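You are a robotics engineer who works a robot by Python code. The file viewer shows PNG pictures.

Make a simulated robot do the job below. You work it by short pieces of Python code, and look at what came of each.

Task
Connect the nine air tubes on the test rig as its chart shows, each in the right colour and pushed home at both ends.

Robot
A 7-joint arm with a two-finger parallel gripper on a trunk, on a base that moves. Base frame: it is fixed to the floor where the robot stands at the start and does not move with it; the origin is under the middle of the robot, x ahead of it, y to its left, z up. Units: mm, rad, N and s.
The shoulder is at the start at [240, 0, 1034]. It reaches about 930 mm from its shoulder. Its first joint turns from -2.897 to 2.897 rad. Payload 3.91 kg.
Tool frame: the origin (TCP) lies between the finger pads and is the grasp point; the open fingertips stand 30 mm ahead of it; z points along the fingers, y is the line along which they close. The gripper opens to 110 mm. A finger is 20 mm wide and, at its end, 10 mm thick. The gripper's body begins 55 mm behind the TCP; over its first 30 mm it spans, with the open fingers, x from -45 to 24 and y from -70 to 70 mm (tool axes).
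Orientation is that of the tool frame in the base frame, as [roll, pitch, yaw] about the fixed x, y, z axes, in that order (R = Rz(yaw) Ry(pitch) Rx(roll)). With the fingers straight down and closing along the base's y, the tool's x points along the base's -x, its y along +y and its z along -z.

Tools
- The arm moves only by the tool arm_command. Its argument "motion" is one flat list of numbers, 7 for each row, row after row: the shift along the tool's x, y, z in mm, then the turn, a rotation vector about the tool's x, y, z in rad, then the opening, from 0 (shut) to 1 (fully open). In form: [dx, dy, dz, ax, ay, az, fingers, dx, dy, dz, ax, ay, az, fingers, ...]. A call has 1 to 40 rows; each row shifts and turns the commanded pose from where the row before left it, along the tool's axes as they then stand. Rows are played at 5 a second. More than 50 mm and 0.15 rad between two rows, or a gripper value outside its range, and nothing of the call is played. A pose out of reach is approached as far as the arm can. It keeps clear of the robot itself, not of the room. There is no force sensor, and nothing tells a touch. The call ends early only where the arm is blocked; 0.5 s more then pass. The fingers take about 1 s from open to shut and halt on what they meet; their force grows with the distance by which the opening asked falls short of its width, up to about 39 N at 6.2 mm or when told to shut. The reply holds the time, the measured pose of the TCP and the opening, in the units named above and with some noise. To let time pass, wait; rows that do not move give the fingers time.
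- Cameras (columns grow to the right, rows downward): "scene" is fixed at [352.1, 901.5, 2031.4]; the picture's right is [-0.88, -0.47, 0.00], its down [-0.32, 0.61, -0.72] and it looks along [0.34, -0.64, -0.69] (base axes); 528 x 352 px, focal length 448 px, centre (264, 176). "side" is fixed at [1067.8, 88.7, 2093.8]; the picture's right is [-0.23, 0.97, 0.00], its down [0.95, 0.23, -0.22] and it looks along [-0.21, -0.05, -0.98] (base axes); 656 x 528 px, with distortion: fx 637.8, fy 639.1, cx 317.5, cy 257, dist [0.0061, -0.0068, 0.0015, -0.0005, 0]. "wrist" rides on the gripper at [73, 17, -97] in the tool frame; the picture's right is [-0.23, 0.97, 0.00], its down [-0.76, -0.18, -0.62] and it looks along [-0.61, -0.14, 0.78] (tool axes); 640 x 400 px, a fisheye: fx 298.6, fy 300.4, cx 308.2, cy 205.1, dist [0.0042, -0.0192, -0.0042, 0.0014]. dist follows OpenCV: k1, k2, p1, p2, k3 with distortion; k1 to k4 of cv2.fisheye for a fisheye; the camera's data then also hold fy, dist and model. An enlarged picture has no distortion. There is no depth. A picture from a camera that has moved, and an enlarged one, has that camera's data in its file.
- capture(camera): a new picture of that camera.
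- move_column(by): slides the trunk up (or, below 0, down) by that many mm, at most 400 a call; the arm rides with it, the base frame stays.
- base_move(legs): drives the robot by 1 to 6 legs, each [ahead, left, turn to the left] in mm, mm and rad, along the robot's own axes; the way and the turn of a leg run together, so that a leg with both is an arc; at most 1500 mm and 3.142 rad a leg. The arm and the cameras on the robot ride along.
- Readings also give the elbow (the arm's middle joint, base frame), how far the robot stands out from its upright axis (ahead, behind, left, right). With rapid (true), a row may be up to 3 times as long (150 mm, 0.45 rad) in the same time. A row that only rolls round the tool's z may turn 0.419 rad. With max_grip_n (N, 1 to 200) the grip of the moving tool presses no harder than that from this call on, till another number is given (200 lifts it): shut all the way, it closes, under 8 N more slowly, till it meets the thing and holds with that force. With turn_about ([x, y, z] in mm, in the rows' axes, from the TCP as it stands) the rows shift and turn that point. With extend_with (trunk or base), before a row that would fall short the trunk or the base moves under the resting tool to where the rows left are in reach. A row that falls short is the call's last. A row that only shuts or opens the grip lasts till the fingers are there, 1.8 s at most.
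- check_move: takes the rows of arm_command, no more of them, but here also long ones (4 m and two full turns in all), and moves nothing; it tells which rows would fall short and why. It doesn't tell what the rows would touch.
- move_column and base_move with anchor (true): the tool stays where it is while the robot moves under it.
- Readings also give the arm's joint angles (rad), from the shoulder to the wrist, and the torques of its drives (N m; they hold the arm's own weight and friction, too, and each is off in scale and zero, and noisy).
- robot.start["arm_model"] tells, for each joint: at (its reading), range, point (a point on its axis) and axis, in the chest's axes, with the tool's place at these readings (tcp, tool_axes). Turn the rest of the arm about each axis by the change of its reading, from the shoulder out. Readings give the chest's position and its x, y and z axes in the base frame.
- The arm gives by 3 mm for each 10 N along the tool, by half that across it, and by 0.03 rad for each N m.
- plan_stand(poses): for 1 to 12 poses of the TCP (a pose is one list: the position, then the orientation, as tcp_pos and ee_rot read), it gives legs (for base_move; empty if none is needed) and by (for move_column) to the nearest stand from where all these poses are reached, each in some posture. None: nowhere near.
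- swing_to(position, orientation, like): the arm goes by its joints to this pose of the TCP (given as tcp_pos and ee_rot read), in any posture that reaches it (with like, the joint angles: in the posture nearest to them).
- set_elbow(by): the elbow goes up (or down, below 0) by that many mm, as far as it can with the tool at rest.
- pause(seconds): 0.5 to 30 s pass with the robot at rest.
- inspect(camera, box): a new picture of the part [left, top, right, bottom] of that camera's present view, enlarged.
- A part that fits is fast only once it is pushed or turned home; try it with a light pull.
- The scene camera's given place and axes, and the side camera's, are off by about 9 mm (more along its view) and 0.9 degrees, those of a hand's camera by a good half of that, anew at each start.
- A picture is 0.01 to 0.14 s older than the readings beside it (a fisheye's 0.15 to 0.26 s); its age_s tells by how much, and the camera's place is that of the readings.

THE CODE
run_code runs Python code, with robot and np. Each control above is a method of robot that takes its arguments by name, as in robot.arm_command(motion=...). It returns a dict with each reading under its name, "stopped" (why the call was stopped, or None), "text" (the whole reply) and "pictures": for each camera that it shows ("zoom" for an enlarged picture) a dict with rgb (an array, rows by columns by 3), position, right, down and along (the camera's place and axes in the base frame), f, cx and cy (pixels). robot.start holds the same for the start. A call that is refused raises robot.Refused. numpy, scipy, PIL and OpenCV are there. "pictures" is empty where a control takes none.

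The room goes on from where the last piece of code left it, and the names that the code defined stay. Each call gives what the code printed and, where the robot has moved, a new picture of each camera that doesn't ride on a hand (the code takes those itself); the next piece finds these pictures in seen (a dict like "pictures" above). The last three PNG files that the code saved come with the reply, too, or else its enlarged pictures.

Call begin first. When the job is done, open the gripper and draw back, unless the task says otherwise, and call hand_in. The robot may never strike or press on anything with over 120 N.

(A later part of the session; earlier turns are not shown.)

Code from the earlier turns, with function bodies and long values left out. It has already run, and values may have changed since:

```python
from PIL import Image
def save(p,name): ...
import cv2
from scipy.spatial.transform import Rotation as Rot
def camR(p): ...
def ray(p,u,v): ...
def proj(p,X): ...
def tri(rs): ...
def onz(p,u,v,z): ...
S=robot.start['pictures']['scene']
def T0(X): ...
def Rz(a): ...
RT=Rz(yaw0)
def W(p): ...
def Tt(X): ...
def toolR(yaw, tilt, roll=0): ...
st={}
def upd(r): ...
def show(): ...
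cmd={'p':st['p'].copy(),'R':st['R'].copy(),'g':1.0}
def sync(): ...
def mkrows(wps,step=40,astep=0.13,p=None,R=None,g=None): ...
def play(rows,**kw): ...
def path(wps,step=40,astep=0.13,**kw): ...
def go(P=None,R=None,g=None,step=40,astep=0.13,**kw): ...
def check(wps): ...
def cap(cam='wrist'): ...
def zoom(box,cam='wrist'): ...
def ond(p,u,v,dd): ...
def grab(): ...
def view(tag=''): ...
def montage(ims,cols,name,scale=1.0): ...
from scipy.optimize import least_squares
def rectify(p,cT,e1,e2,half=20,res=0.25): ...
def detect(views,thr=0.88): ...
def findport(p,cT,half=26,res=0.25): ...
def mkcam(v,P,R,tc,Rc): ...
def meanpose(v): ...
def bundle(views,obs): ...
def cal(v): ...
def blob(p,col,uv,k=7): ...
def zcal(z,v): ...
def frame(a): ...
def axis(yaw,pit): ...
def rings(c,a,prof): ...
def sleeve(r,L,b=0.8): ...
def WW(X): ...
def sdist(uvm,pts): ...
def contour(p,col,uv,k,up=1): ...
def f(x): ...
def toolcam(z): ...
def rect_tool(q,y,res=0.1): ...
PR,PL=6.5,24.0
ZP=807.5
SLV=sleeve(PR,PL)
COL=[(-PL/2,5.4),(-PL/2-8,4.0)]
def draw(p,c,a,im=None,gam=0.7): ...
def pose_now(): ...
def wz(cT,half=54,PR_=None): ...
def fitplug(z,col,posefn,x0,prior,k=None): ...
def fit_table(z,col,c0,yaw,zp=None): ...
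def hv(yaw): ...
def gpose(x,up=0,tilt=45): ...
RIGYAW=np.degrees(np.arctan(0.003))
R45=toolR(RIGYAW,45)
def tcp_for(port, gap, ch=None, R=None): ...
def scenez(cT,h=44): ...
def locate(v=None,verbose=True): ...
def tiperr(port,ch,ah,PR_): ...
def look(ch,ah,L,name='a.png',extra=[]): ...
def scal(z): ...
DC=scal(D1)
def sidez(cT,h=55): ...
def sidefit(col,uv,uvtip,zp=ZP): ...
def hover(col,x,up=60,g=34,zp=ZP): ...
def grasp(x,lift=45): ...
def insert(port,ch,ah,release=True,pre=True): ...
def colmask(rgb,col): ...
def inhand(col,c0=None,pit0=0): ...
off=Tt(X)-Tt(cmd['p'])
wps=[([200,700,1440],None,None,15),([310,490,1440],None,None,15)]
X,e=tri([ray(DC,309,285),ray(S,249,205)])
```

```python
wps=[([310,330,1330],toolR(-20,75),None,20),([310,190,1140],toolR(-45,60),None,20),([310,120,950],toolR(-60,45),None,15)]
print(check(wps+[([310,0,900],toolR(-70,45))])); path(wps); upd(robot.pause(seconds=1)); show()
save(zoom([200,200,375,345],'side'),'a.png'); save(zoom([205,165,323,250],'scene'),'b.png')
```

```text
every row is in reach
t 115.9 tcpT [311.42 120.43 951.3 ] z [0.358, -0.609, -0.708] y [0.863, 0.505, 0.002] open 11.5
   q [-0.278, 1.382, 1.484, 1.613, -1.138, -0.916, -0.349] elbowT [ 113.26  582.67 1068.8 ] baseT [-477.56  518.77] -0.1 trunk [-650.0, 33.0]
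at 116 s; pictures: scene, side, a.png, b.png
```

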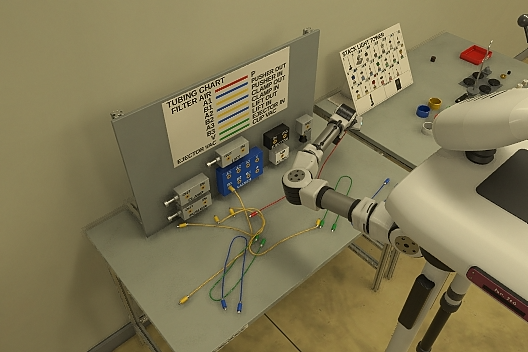

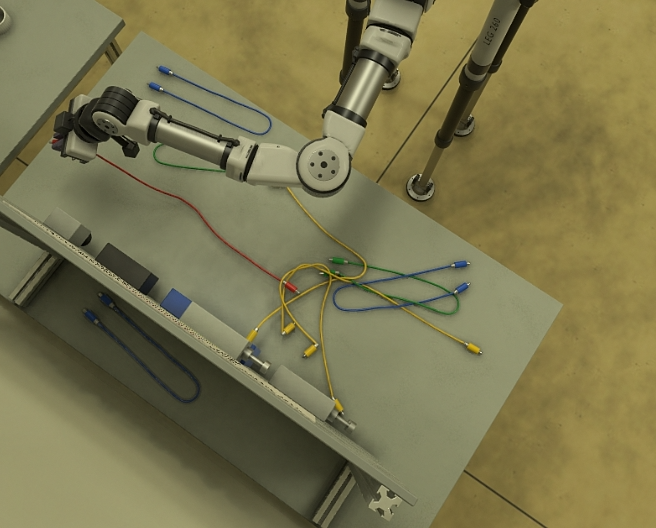

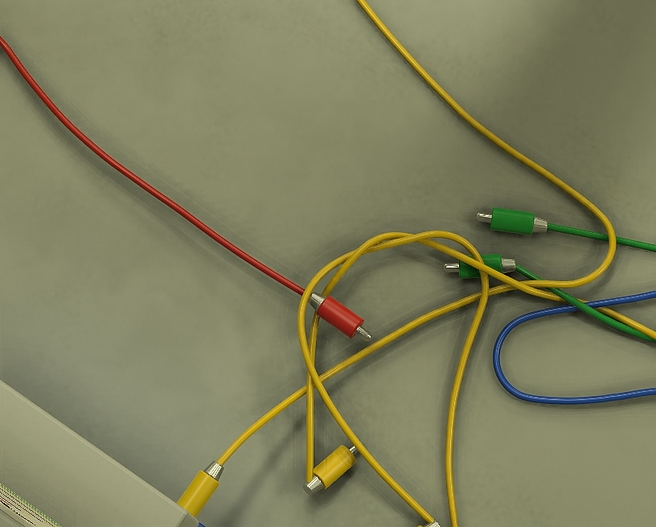

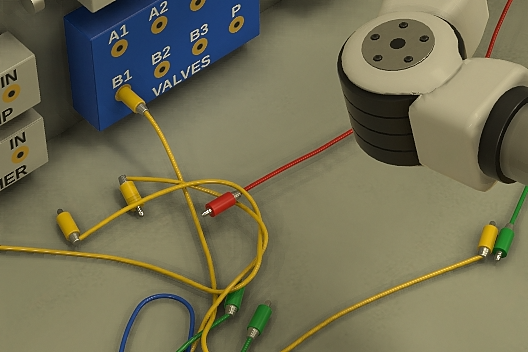

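```python
path([([312,50,920],toolR(-60,45),None,6)]); upd(robot.pause(seconds=1)); show()
save(zoom([200,200,375,365],'side'),'a.png'); save(zoom([205,165,323,250],'scene'),'b.png')
```

```text
t 120.0 tcpT [311.63  49.21 919.5 ] z [0.358, -0.609, -0.708] y [0.863, 0.505, 0.002] open 11.5
   q [-0.084, 1.356, 1.501, 1.421, -1.082, -0.86, -0.377] elbowT [ 118.67  517.11 1061.5 ] baseT [-477.65  518.74] -0.1 trunk [-650.0, 33.0]
at 121 s; pictures: scene, side, a.png, b.png
```

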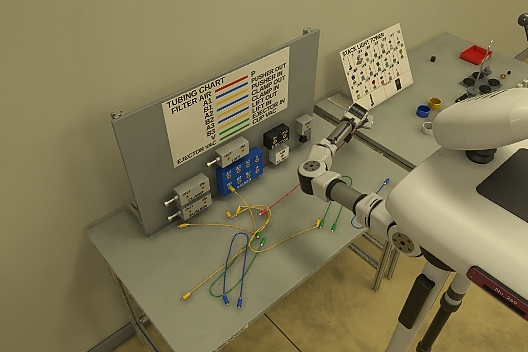

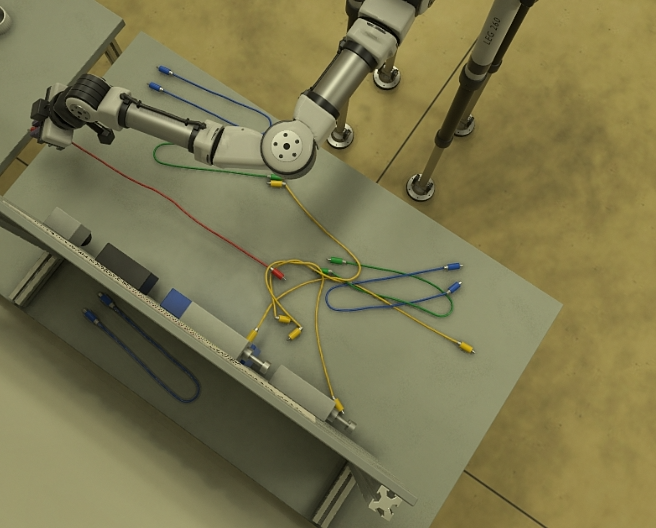

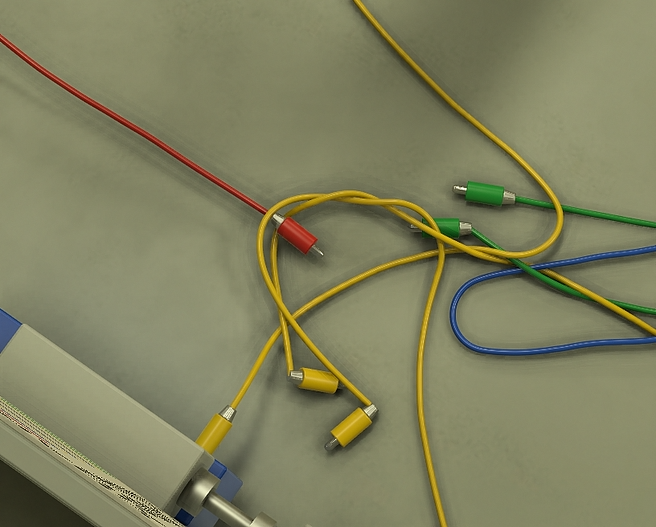

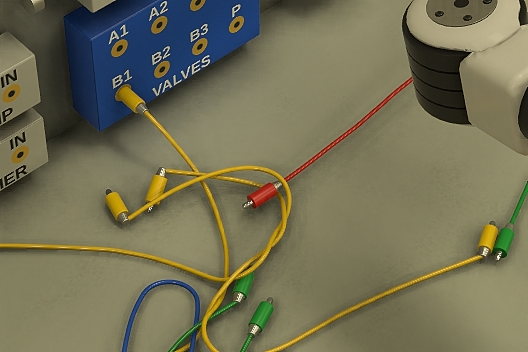

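```python
path([([270,130,930],toolR(-30,45),None,15),([265,250,915],toolR(0,45),None,15),([320,355,895],R45,None,15)]); upd(robot.pause(seconds=1)); show()
ch,ah,im2=inhand('r')
montage([im2,sidez(Tt(cmd['p']+cmd['R']@ch),40)['rgb']],2,'a.png')
```

```text
t 129.7 tcpT [319.54 355.91 896.1 ] z [0.706, 0.005, -0.708] y [-0.007, 1.0, 0.0] open 11.5
   q [-0.641, 1.276, 1.632, 1.983, -0.51, -1.459, -1.368] elbowT [  61.57  696.38 1029.6 ] baseT [-477.56  518.77] -0.1 trunk [-650.0, 33.0]
in hand [ 0.79 29.87  2.15 -0.01  0.9 ] n 293 144 tip shift fwd/left/up [ 1.25  0.31 -0.43]
at 130 s; pictures: scene, side, a.png
```

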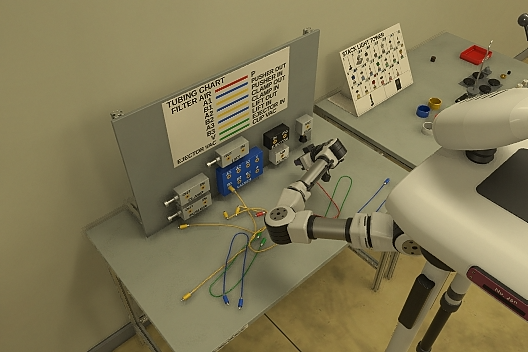

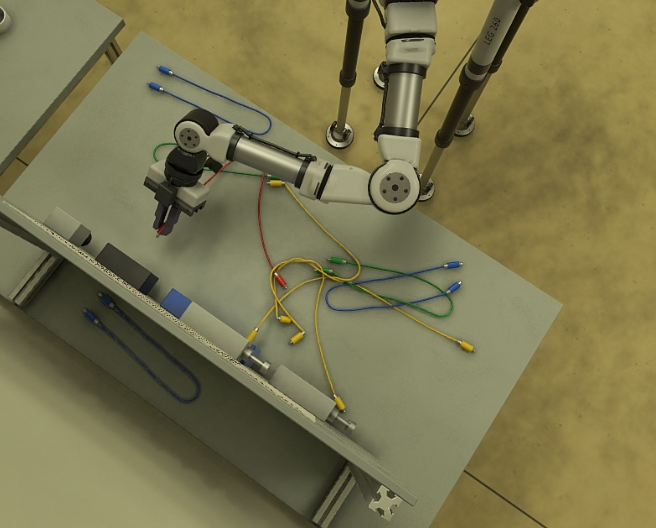

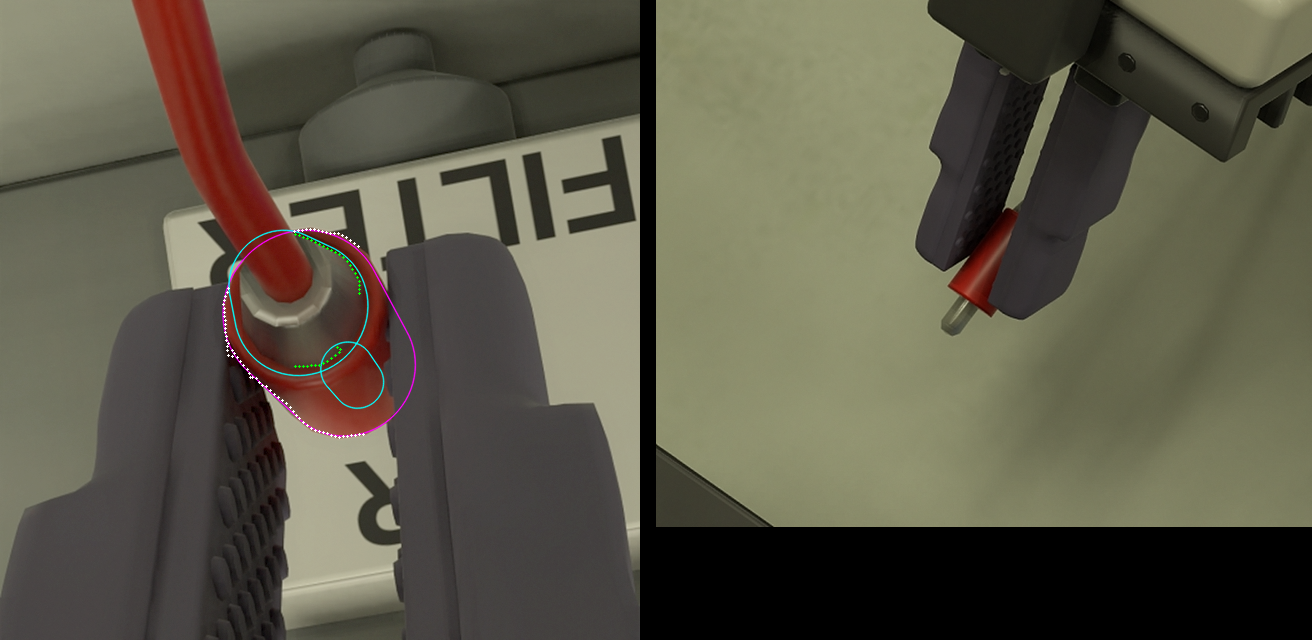

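```python
ok=insert('AIR',ch,ah); print(ok); show()
```

```text
ports ['P', 'B3', 'B2', 'A3', 'A2', 'A1'] res px 0.05 true-cmd [-0.36  0.33  1.15] [-0.    0.05  0.11]
at 22 [-22.38   0.34  -0.28]
at 3 [-3.24 -0.27 -0.41]
entered [ 3.36  0.26 -0.05] give [ 2.17 -0.22 -0.84]
pose error [-3.86 -0.43  1.07] 0.014
pushed [10.43  0.22 -0.12] give [ 3.98 -0.08 -1.02]
pose error [-5.23 -0.49  1.07] 0.014
pushed [10.47  0.24 -0.13] give [ 5.38 -0.08 -1.09]
pose error [-6.73 -0.49  1.17] 0.015
pushed [10.53  0.25 -0.15] give [ 6.77 -0.07 -1.19]
True
t 141.6 tcpT [377.52 360.96 898.1 ] z [0.73, 0.006, -0.683] y [-0.008, 1.0, 0.0] open 26.6
   q [-0.593, 1.29, 1.599, 1.812, -0.508, -1.347, -1.299] elbowT [  70.4   683.82 1033.2 ] baseT [-477.65  518.74] -0.1 trunk [-650.0, 33.0]
at 142 s; pictures: scene, side, a.png
```

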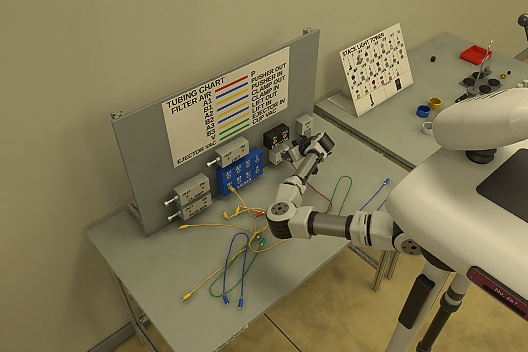

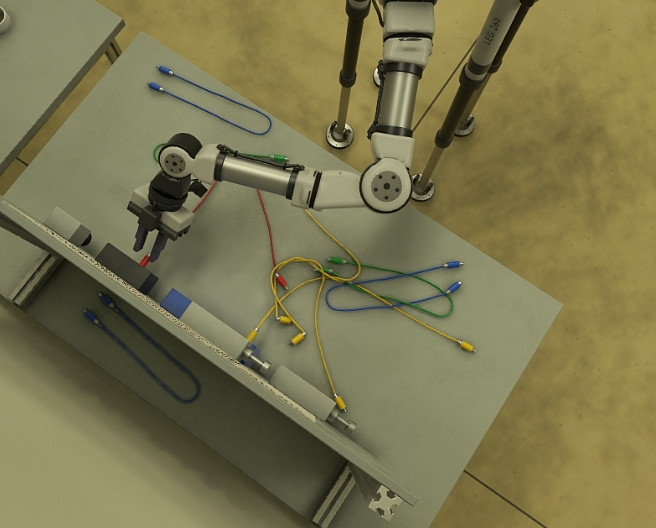

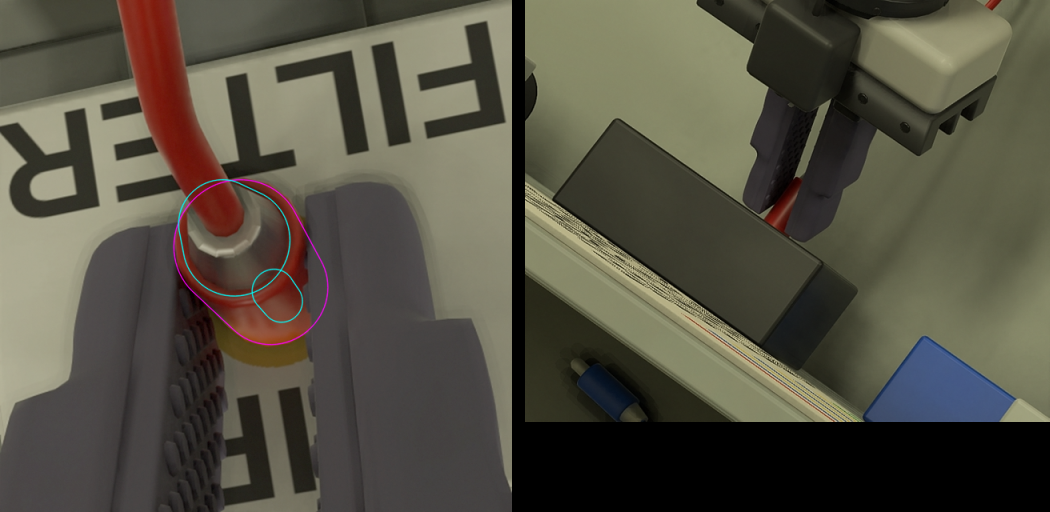

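```python
f=hv(RIGYAW)
P0=Tt(cmd['p'])-[-14,0,22]
go(P0-4.5*f,step=8); upd(robot.pause(seconds=0.5)); L=locate(verbose=False); print(tiperr('AIR',ch,ah,L))
go(g=0); upd(robot.pause(seconds=0.5)); L=locate(verbose=False); print(tiperr('AIR',ch,ah,L),st['r']['opening'])
for k in range(3):
    go(Tt(cmd['p'])+2.5*f,step=2); upd(robot.pause(seconds=0.5)); L=locate(verbose=False); print(tiperr('AIR',ch,ah,L),(cmd['p']-L[0])@RT)
go(Tt(cmd['p'])-7*f,step=3); go(g=27/110); go(Tt(cmd['p'])+[-14,0,22],step=10)
go([300,250,1000],toolR(0,45),36/110); show()
save(zoom([220,140,400,420],'side'),'a.png'); save(zoom([205,165,323,250],'scene'),'b.png')
```

```text
[ 5.11 -0.12 -0.66]
[ 5.03 -0.06 -0.55] 11.5
pose error [-4.8   0.4   1.07] 0.012
[ 5.06 -0.03 -0.56] [ 4.06  0.11 -0.61]
pose error [-5.27 -0.43  0.27] 0.017
[ 5.14 -0.   -0.58] [ 6.35  0.13 -0.84]
pose error [-7.6  -0.58  0.57] 0.025
[ 5.27  0.02 -0.71] [ 8.6   0.22 -0.93]
t 151.9 tcpT [ 301.32  250.54 1001.1 ] z [0.706, 0.003, -0.708] y [-0.007, 1.0, -0.002] open 35.7
   q [-0.328, 1.403, 1.422, 1.897, -0.668, -1.693, -1.422] elbowT [ 112.19  602.63 1082.5 ] baseT [-477.56  518.77] -0.1 trunk [-650.0, 33.0]
at 152 s; pictures: scene, side, a.png, b.png
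```

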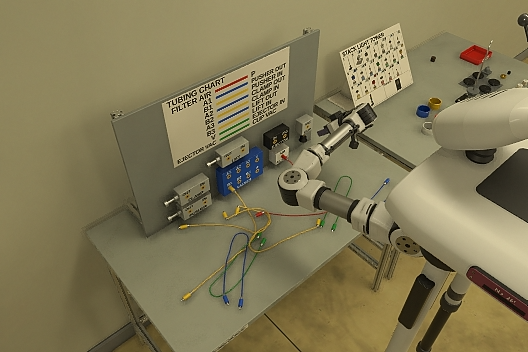

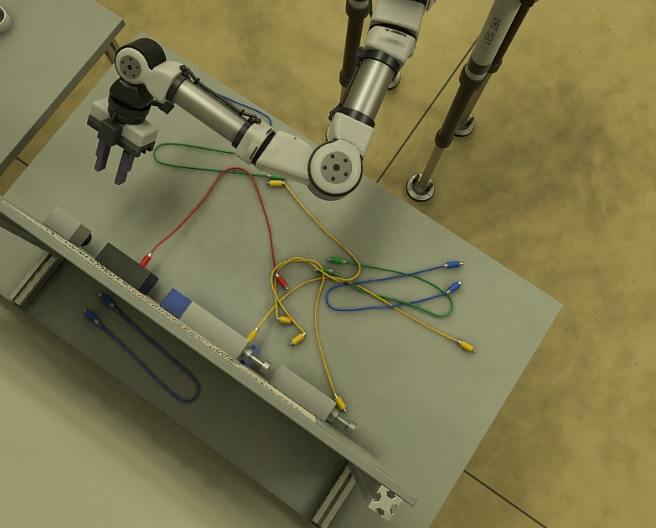

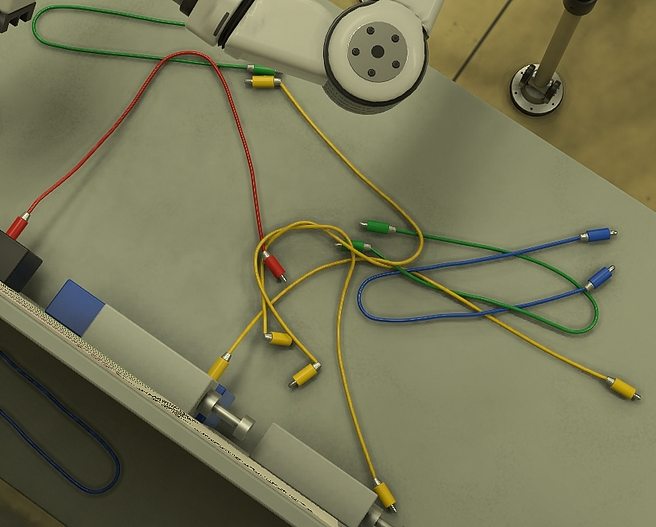

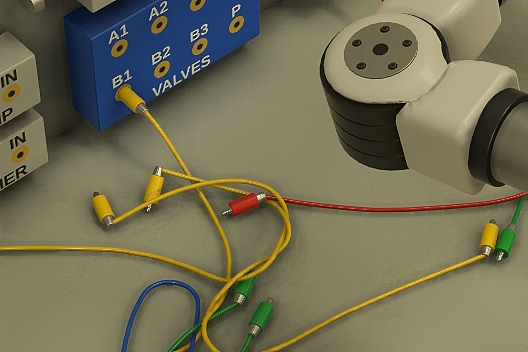

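```python
save(zoom([262,245,372,355],'side'),'a.png'); save(zoom([212,190,300,256],'scene'),'b.png')
save(zoom([320,245,480,360],'side'),'c.png')
```

```text
at 152 s; pictures: a.png, b.png, c.png
```

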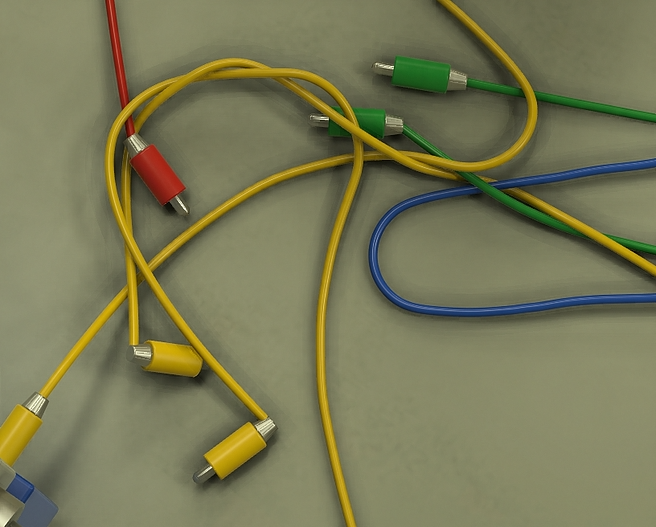

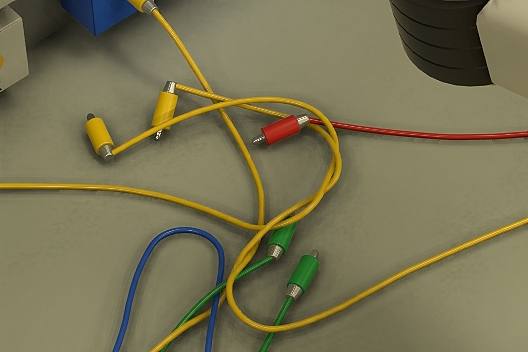

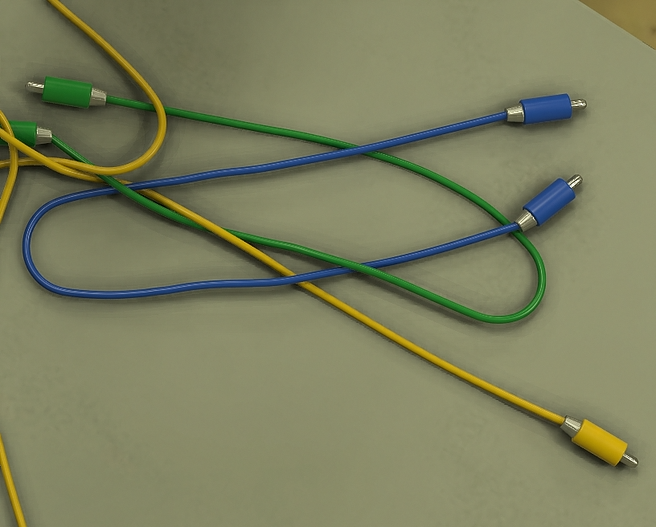

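```python
def gpose(x,up=0,tilt=45,zp=ZP):
    t=np.radians(tilt); ahead=28.5*np.sin(t)+10*np.cos(t)-7.9 if tilt>=25 else 26*np.sin(t)
    return np.array([x[0],x[1],801.2+28.5*np.cos(t)+10*np.sin(t)+up+(zp-ZP)])-ahead*hv(x[2])
def hover(col,x,up=60,g=34,zp=ZP,tilt=45,flip=False):
    xx=np.array(x,float)+[0,0,180*flip]
    go(gpose(xx,up,tilt),toolR(xx[2],tilt),g/110); upd(robot.pause(seconds=0.5))
    z=wz([x[0],x[1],zp]); x1,q,im=fit_table(z,col,x[:2],x[2],zp); print('wrist fit',x1,round(q,2),'diff',x1-x); return x1,im
def grasp(x,lift=45,tilt=45,flip=False,zp=ZP):
    xx=np.array(x,float)+[0,0,180*flip]
    path([(gpose(xx,25,tilt,zp),toolR(xx[2],tilt)),(gpose(xx,8,tilt,zp),None,None,12),(gpose(xx,0,tilt,zp),None,None,4)]); 
    go(g=0.0); upd(robot.pause(seconds=0.5)); print('opening',st['r']['opening'],'z',st['p'][2])
    if lift: go(gpose(xx,lift,tilt,zp),step=12); upd(robot.pause(seconds=0.5))
xa,ia=sidefit('y',(297,339),(290,344)); 
go([300,600,1000],toolR(0,30))
x1,im=hover('y',xa,up=70,tilt=30); show()
montage([ia,im,cap()['rgb']],2,'a.png')
```

```text
side fit [359.37 693.93 -18.31] 0.97
wrist fit [361.47 694.69 -19.  ] 0.77 diff [ 2.1   0.76 -0.68]
t 156.0 tcpT [343.47 698.82 902.  ] z [0.471, -0.155, -0.868] y [0.311, 0.95, -0.001] open 33.5
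   q [-1.244, 1.225, 1.396, 1.695, -1.208, -1.258, -0.07] elbowT [ -96.3   828.75 1017.3 ] baseT [-477.56  518.77] -0.1 trunk [-650.0, 33.0]
at 156 s; pictures: scene, side, a.png
```

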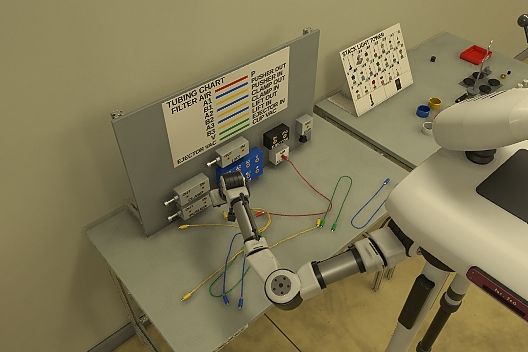

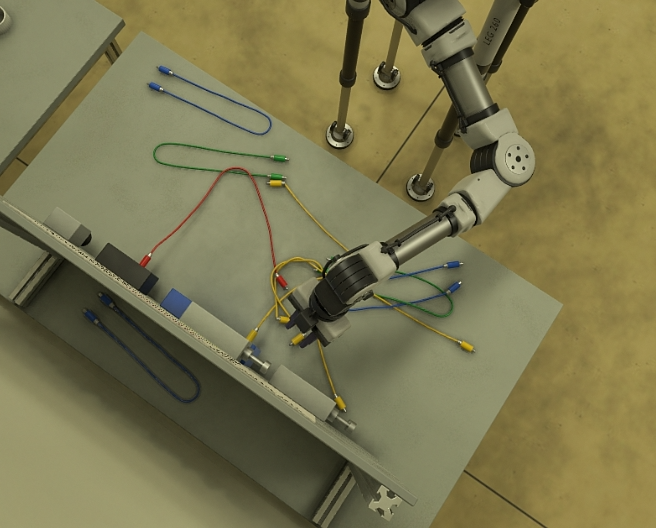

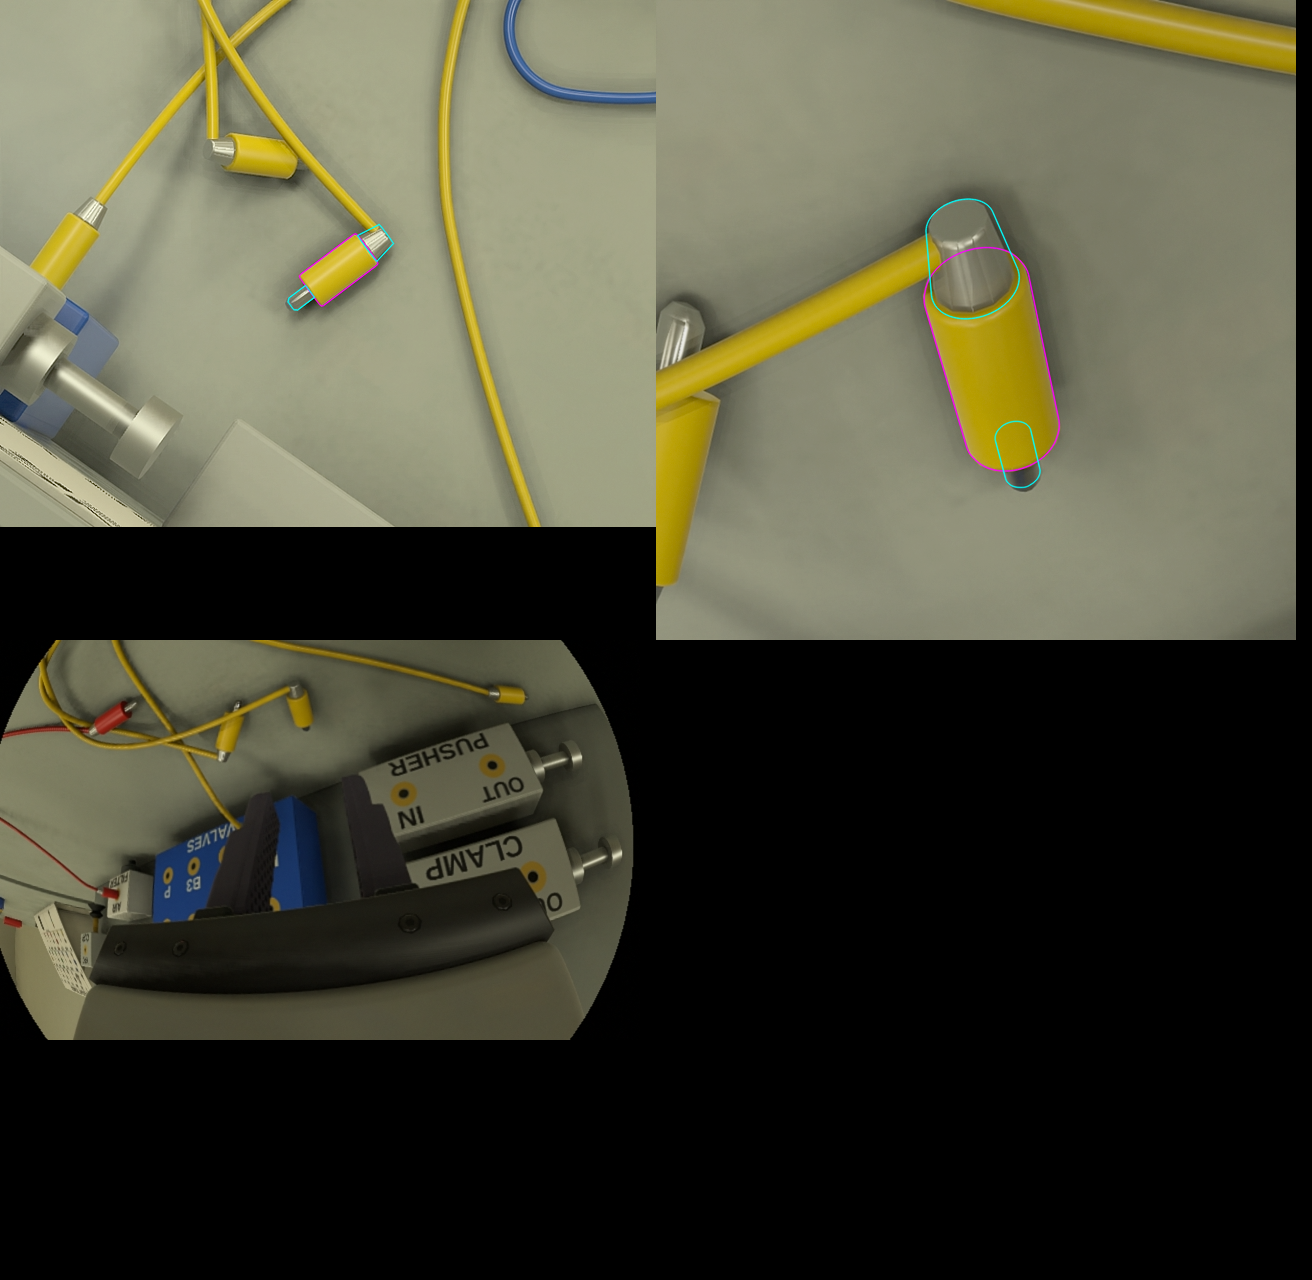

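```python
xg=x1+np.r_[4*hv(x1[2])[:2],0]
grasp(xg,tilt=30,lift=50)
path([([300,620,950],toolR(-30,20),None,15),([200,540,960],toolR(-50,10),None,15),([100,560,920],toolR(-60,0),None,15),([55,640,870],toolR(-60,0),None,15)]); upd(robot.pause(seconds=0.5)); show()
save(zoom([240,190,400,360],'side'),'a.png'); save(zoom([212,190,330,290],'scene'),'b.png')
```

```text
opening 11.6 z 832.7
t 168.4 tcpT [ 53.1  637.89 872.1 ] z [-0.005, -0.001, -1.0] y [0.866, 0.501, -0.005] open 11.5
   q [-1.62, 1.377, 1.698, 2.423, -1.349, -1.641, 0.239] elbowT [-219.4   874.53 1062.9 ] baseT [-477.65  518.74] -0.1 trunk [-650.0, 33.0]
at 168 s; pictures: scene, side, a.png, b.png
```

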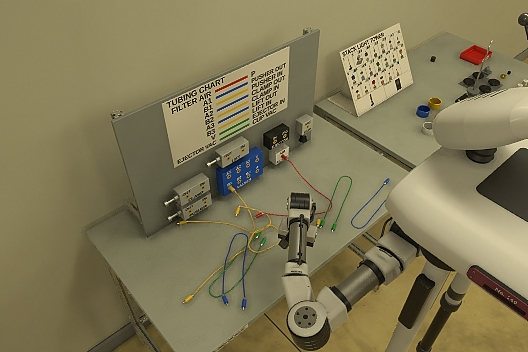

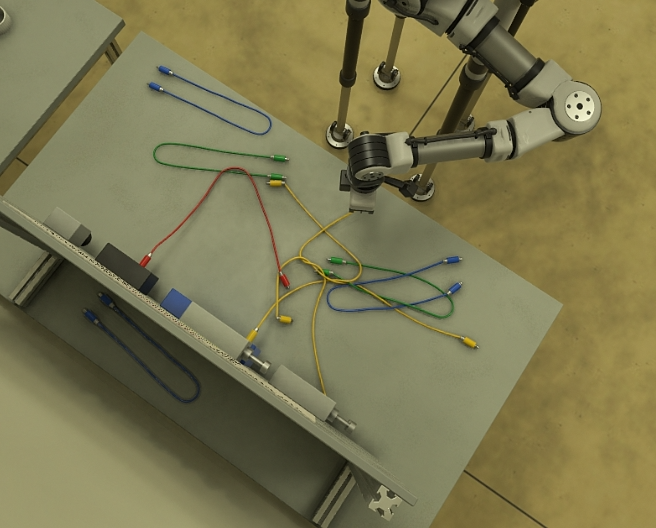

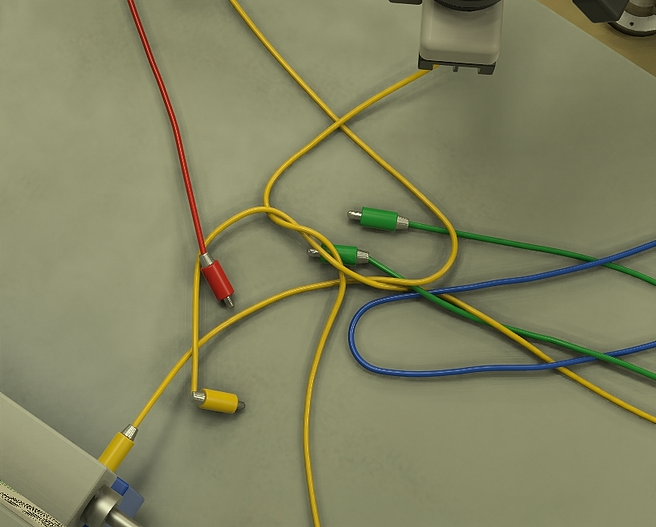

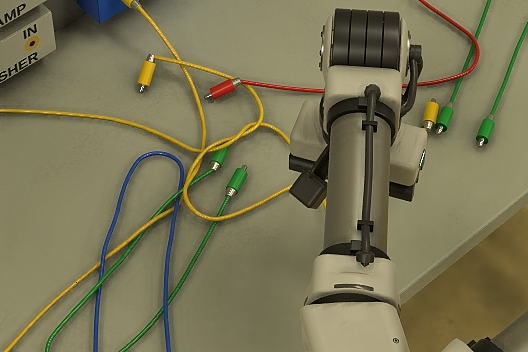

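```python
z=zoom([275,235,385,323],'side'); Image.fromarray(cv2.resize(z['rgb'][50:350,60:460].astype(np.uint8),None,fx=2.5,fy=2.5,interpolation=cv2.INTER_CUBIC)).save('a.png')
z=zoom([215,195,303,254],'scene'); Image.fromarray(cv2.resize(z['rgb'][60:330,120:420].astype(np.uint8),None,fx=2.5,fy=2.5,interpolation=cv2.INTER_CUBIC)).save('b.png')
```

```text
at 168 s; pictures: a.png, b.png
```

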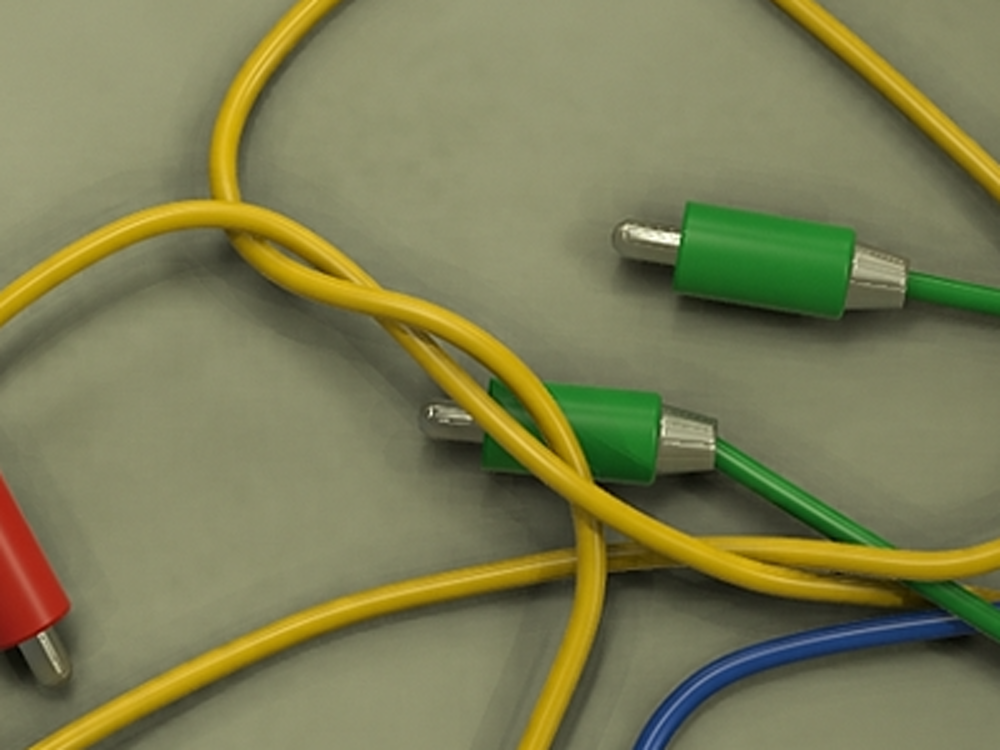

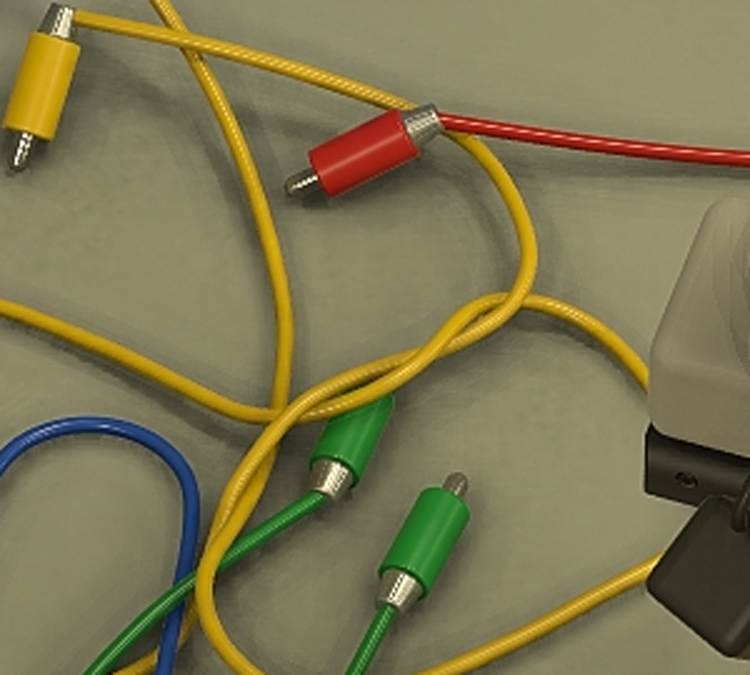

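```python
def place(xy,yaw,tilt,ret=60,g=30):
    x=np.array([xy[0],xy[1],yaw])
    path([(gpose(x,25,tilt),toolR(yaw,tilt),None,15),(gpose(x,1.5,tilt),None,None,6)]); go(g=g/110); go(gpose(x,ret,tilt),step=20)
place((60,625),-60,30)
go([180,420,1000],toolR(0,30)); show()
zs=sidez([290,590,815],40); zc_=scenez([290,590,815])
montage([zs['rgb'],zc_['rgb']],2,'a.png')
```

```text
pose error [-69.2  119.69 -57.9 ] 0.582
t 173.8 tcpT [110.8  539.69 942.1 ] z [0.411, -0.28, -0.867] y [0.55, 0.835, -0.009] open 29.3
   q [-1.564, 1.189, 1.517, 2.56, -1.222, -1.426, -0.354] elbowT [-199.62  854.73 1002.5 ] baseT [-477.65  518.74] -0.1 trunk [-650.0, 33.0]
at 174 s; pictures: scene, side, a.png
```

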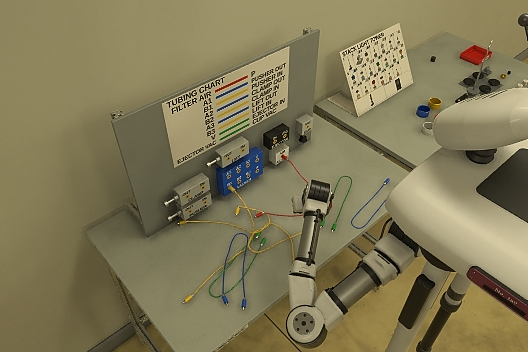

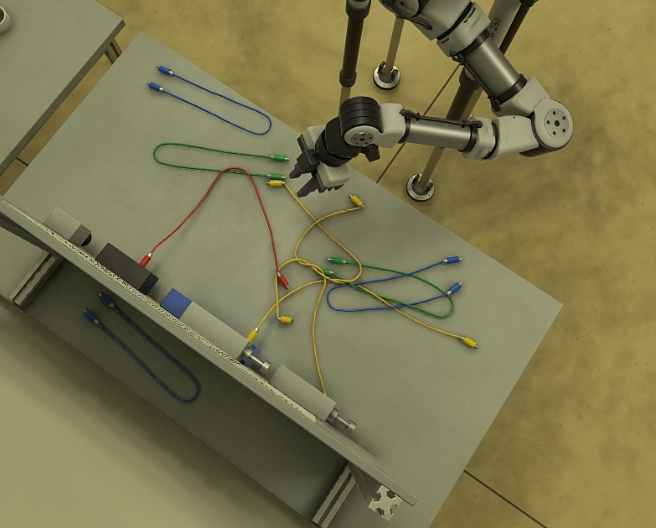

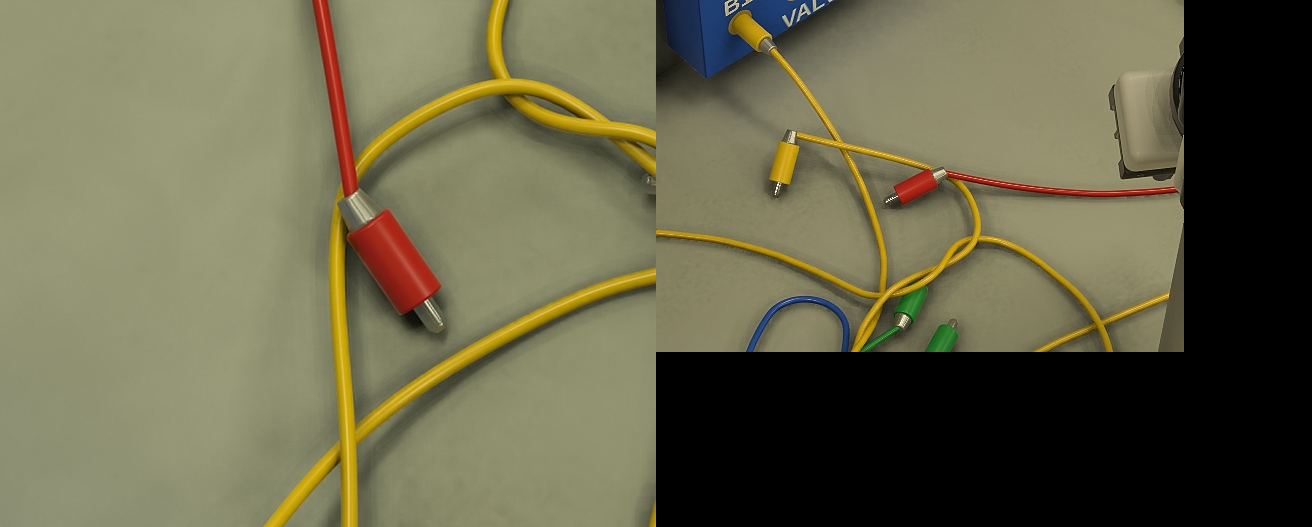

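```python
print(st['r']['text'])
class Short(Exception): pass
def play(rows,**kw):
    for i in range(0,len(rows),40):
        r=upd(robot.arm_command(motion=[float(x) for row in rows[i:i+40] for x in row],**kw))
        if r.get('stopped') or 'short' in r['text']: print(r['text']); return False
    return True
def path(wps,step=40,astep=0.13,tol=12,**kw):
    rows,p,R,g=mkrows(wps,step,astep)
    ok=play(rows,**kw); cmd['g']=g
    e=np.linalg.norm(st['p']-p); ea=np.linalg.norm(Rot.from_matrix(R.T@st['R']).as_rotvec())
    if not ok or e>tol or ea>0.08:
        print('pose error',(st['p']-p)@RT,round(ea,3)); sync(); show(); raise Short()
    cmd['p']=p;cmd['R']=R
    return ok
sync()
upd(robot.base_move(legs=[[-60,0,0]])); sync(); show()
go([250,420,1000],toolR(0,30)); upd(robot.pause(seconds=0.5)); show(); L=locate()
```

```text
t: 173.8
tcp_pos: [681.0, -20.6, 942.1]
ee_rot: [-3.131, 0.521, 2.196]
opening: 29.3
joint angles: [-1.564, 1.189, 1.517, 2.56, -1.222, -1.426, -0.354]
joint torques: [-1.0, 14.99, -8.19, 1.94, 0.19, 0.66, 0.3]
elbow: [505.1, 385.2, 1002.5]
out of reach, approached as far as the arm can: row 5 (row 5: joint 4 at its end (1 is at the shoulder); short by 30.0 mm and 0.122 rad)
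joints allow a turn about the tool's z of: [3.491, -2.793]
trunk travel left (down, up): [-650.0, 33.0]
robot x, y, heading: [124.6, 172.1, -0.371]
stands out: [619.0, 340.0, 412.0, 340.0]
chest position: [256.6, 123.5, 1136.0]
chest axes: [[0.9333, -0.3591, 0.0003], [0.3591, 0.9333, -0.0001], [-0.0002, 0.0002, 1.0]]
t 175.2 tcpT [ 51.37 541.16 941.3 ] z [0.414, -0.274, -0.868] y [0.549, 0.836, -0.002] open 29.3
   q [-1.562, 1.19, 1.518, 2.56, -1.216, -1.428, -0.356] elbowT [-258.99  851.61 1002.2 ] baseT [-533.77  517.19] 0.1 trunk [-650.0, 32.0]
t 177.4 tcpT [250.19 418.51 998.5 ] z [0.499, 0.003, -0.867] y [-0.001, 1.0, 0.003] open 29.3
   q [-0.717, 1.37, 1.326, 1.97, -0.986, -1.663, -1.114] elbowT [  -5.13  727.74 1074.2 ] baseT [-534.09  517.18] 0.1 trunk [-650.0, 32.0]
  ports ['P', 'B3', 'B2', 'V', 'A3', 'A2', 'A1', 'EIN', 'CUP', 'PIN', 'POUT', 'CIN', 'COUT', 'LOUT'] res px 0.08 true-cmd [-0.28 -0.88 -0.86] [0.19 0.06 0.11]
at 177 s; pictures: scene, side
```

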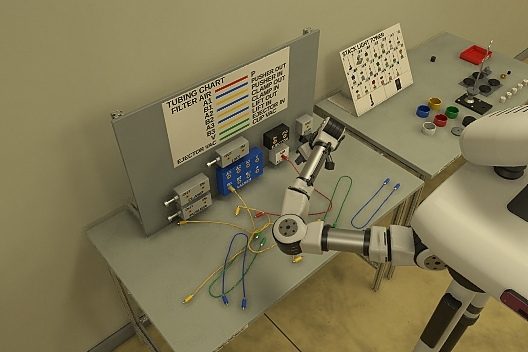

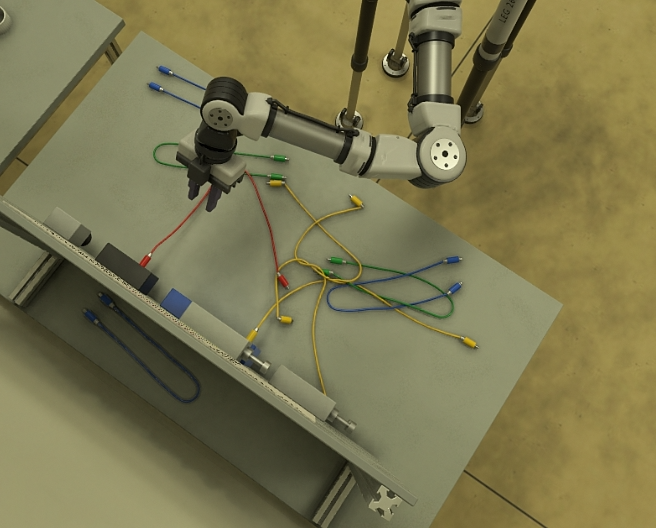

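```python
def resync():
    upd(robot.pause(seconds=0.5)); L=locate(); cmd['p']=L[0]-np.array([0,0,1.3]); cmd['R']=L[1]
resync()
def fit3d(zs,col,x0):
    fn=lambda x:(x[:3],axis(np.radians(x[3]),np.radians(x[4])))
    x0=np.array(x0,float); rs=[]; data=[]
    for z in zs:
        pxmm=z['f']/np.linalg.norm(W(x0[:3])-z['position'])
        uv=blob(z,col,proj(z,W(x0[:3])),int(7*pxmm)|1); rs.append(ray(z,*uv))
        pts=contour(z,col,uv,7*pxmm); data.append((z,pts[::max(1,len(pts)//200)],pxmm))
    X,e=tri(rs); x0[:3]=Tt(X); x=np.r_[x0,np.zeros(2*len(zs))]; xi=x.copy(); prior=np.r_[5,5,5,20,20,np.ones(2*len(zs))*0.5]
    for fs in(3,0.6,0.15):
        c,a=fn(x); occ=[(sdist(proj(z,WW(rings(c,a,COL+[(-PL/2-12,2.2)]))),pts)<0.7*k)&(fs<1)&((z['position']-W(c))@(RT@a)<-PL/2) for z,pts,k in data]
        def f(x):
            c,a=fn(x); res=[]
            for i,(z,pts,k) in enumerate(data):
                d=sdist(proj(z,WW(rings(c,a,SLV)))+x[5+2*i:7+2*i]*k,pts[~occ[i]])/k; res+=list(np.sign(d)*fs*np.sqrt(np.log1p((d/fs)**2))/0.3)
            return np.r_[res,(x-xi)/prior]
        x=least_squares(f,x,x_scale=prior).x
    print('fit3d',x[:5],'tri',e,'shifts',x[5:])
    return x[:5],[draw(z,*fn(x)) for z in zs]
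c=Tt(onz(zs,394,260,815)); t=Tt(onz(zs,435,322,808)); yaw=np.degrees(np.arctan2(*(t-c)[1::-1])); print(c,yaw)
go([c[0]-20,c[1]-20,930],toolR(0,20),34/110); upd(robot.pause(seconds=0.5)); z1=wz(c)
wps=[(gpose([c[0],c[1],yaw],85,30),toolR(yaw,30))]; print(check(wps)); path(wps); upd(robot.pause(seconds=0.5)); z2=wz(c); show()
x3,ims=fit3d([z1,z2],'r',[*c,yaw,-20]); montage(ims,2,'a.png')
```

```text
ports ['P', 'B3', 'B2', 'V', 'A3', 'A2', 'A1', 'EIN', 'CUP', 'PIN', 'POUT', 'CIN', 'COUT', 'LOUT'] res px 0.07 true-cmd [-0.33 -0.8  -1.02] [0.2  0.07 0.08]
[280.26 602.04 815.  ] 69.50954913444377
every row is in reach
t 182.7 tcpT [276.88 586.55 915.9 ] z [0.171, 0.464, -0.869] y [-0.936, 0.351, 0.003] open 33.4
   q [-0.775, 1.442, 1.559, 1.655, -0.981, -1.84, -2.016] elbowT [ -16.73  746.09 1091.4 ] baseT [-534.09  517.18] 0.1 trunk [-650.0, 32.0]
fit3d [282.22 604.85 807.78  69.78 -17.08] tri [0.7, 0.7] shifts [-1.91  0.61  2.28  0.41]
at 183 s; pictures: scene, side, a.png
```

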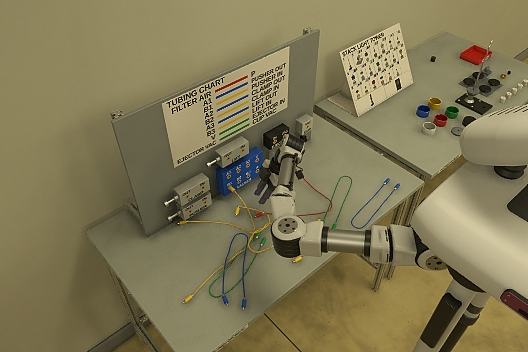

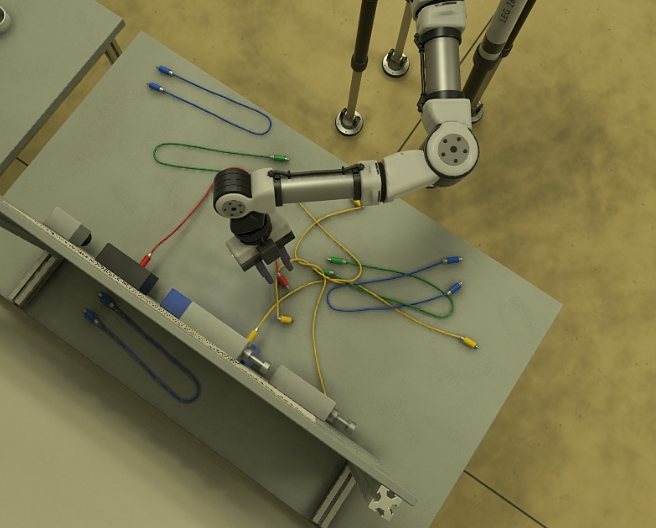

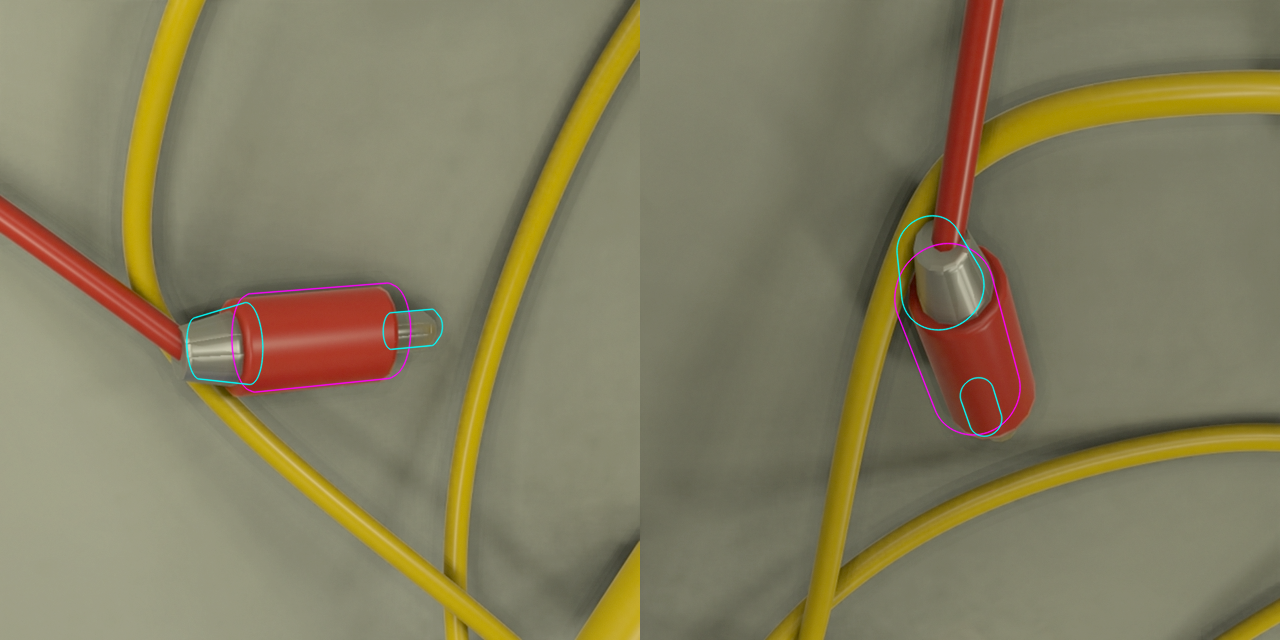

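```python
def tube_pts(z,col,zt):
    m=colmask(z['rgb'],col); v,u=np.nonzero(m); o=Tt(z['position'])
    d=np.c_[(u-z['cx'])/z['f'],(v-z['cy'])/z['f'],np.ones(len(u))]@camR(z).T@RT
    return o+d*((zt-o[2])/d[:,2])[:,None]
def tube_at(col,xy,zt=806,rad=9):
    z=sidez([xy[0],xy[1],zt]); X=tube_pts(z,col,zt); c=np.array(xy[:2],float)
    c=X[np.argmin(np.linalg.norm(X[:,:2]-c,axis=1)),:2]
    for k in range(2):
        s=X[np.linalg.norm(X[:,:2]-c,axis=1)<rad][:,:2]; c=s.mean(0)
    w,V=np.linalg.eigh(np.cov(s.T)); yaw=np.degrees(np.arctan2(V[1,1],V[0,1])); yaw=(yaw+90)%180-90
    return np.array([c[0],c[1],yaw])
go([250,400,1000],toolR(20,20))
c=Tt(onz(DC,272,243,812)); xt=tube_at('r',c,812); print(xt)
go(gpose(xt,70,0),toolR(xt[2],0),24/110); upd(robot.pause(seconds=0.5)); p1=cap()
grasp(xt,lift=70,tilt=0); p2=cap()
path([([300,490,920],toolR(5,0),None,15)]); upd(robot.pause(seconds=0.7))
path([([290,485,870],None,None,8),([255,478,834],None,None,6)]); go(g=24/110); go([255,478,920],step=20); go([250,330,1000],toolR(0,20)); show()
montage([p1['rgb'],p2['rgb']],2,'a.png')
```

```text
[227.59 538.63  45.4 ]
opening 2.7 z 829.9
t 201.6 tcpT [ 249.56  331.42 1003.2 ] z [0.336, 0.002, -0.942] y [-0.005, 1.0, 0.001] open 23.4
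   q [-0.471, 1.491, 1.361, 1.747, -1.197, -1.676, -1.206] elbowT [  40.61  656.32 1115.  ] baseT [-534.03  517.31] 0.1 trunk [-649.0, 33.0]
at 202 s; pictures: scene, side, a.png
```

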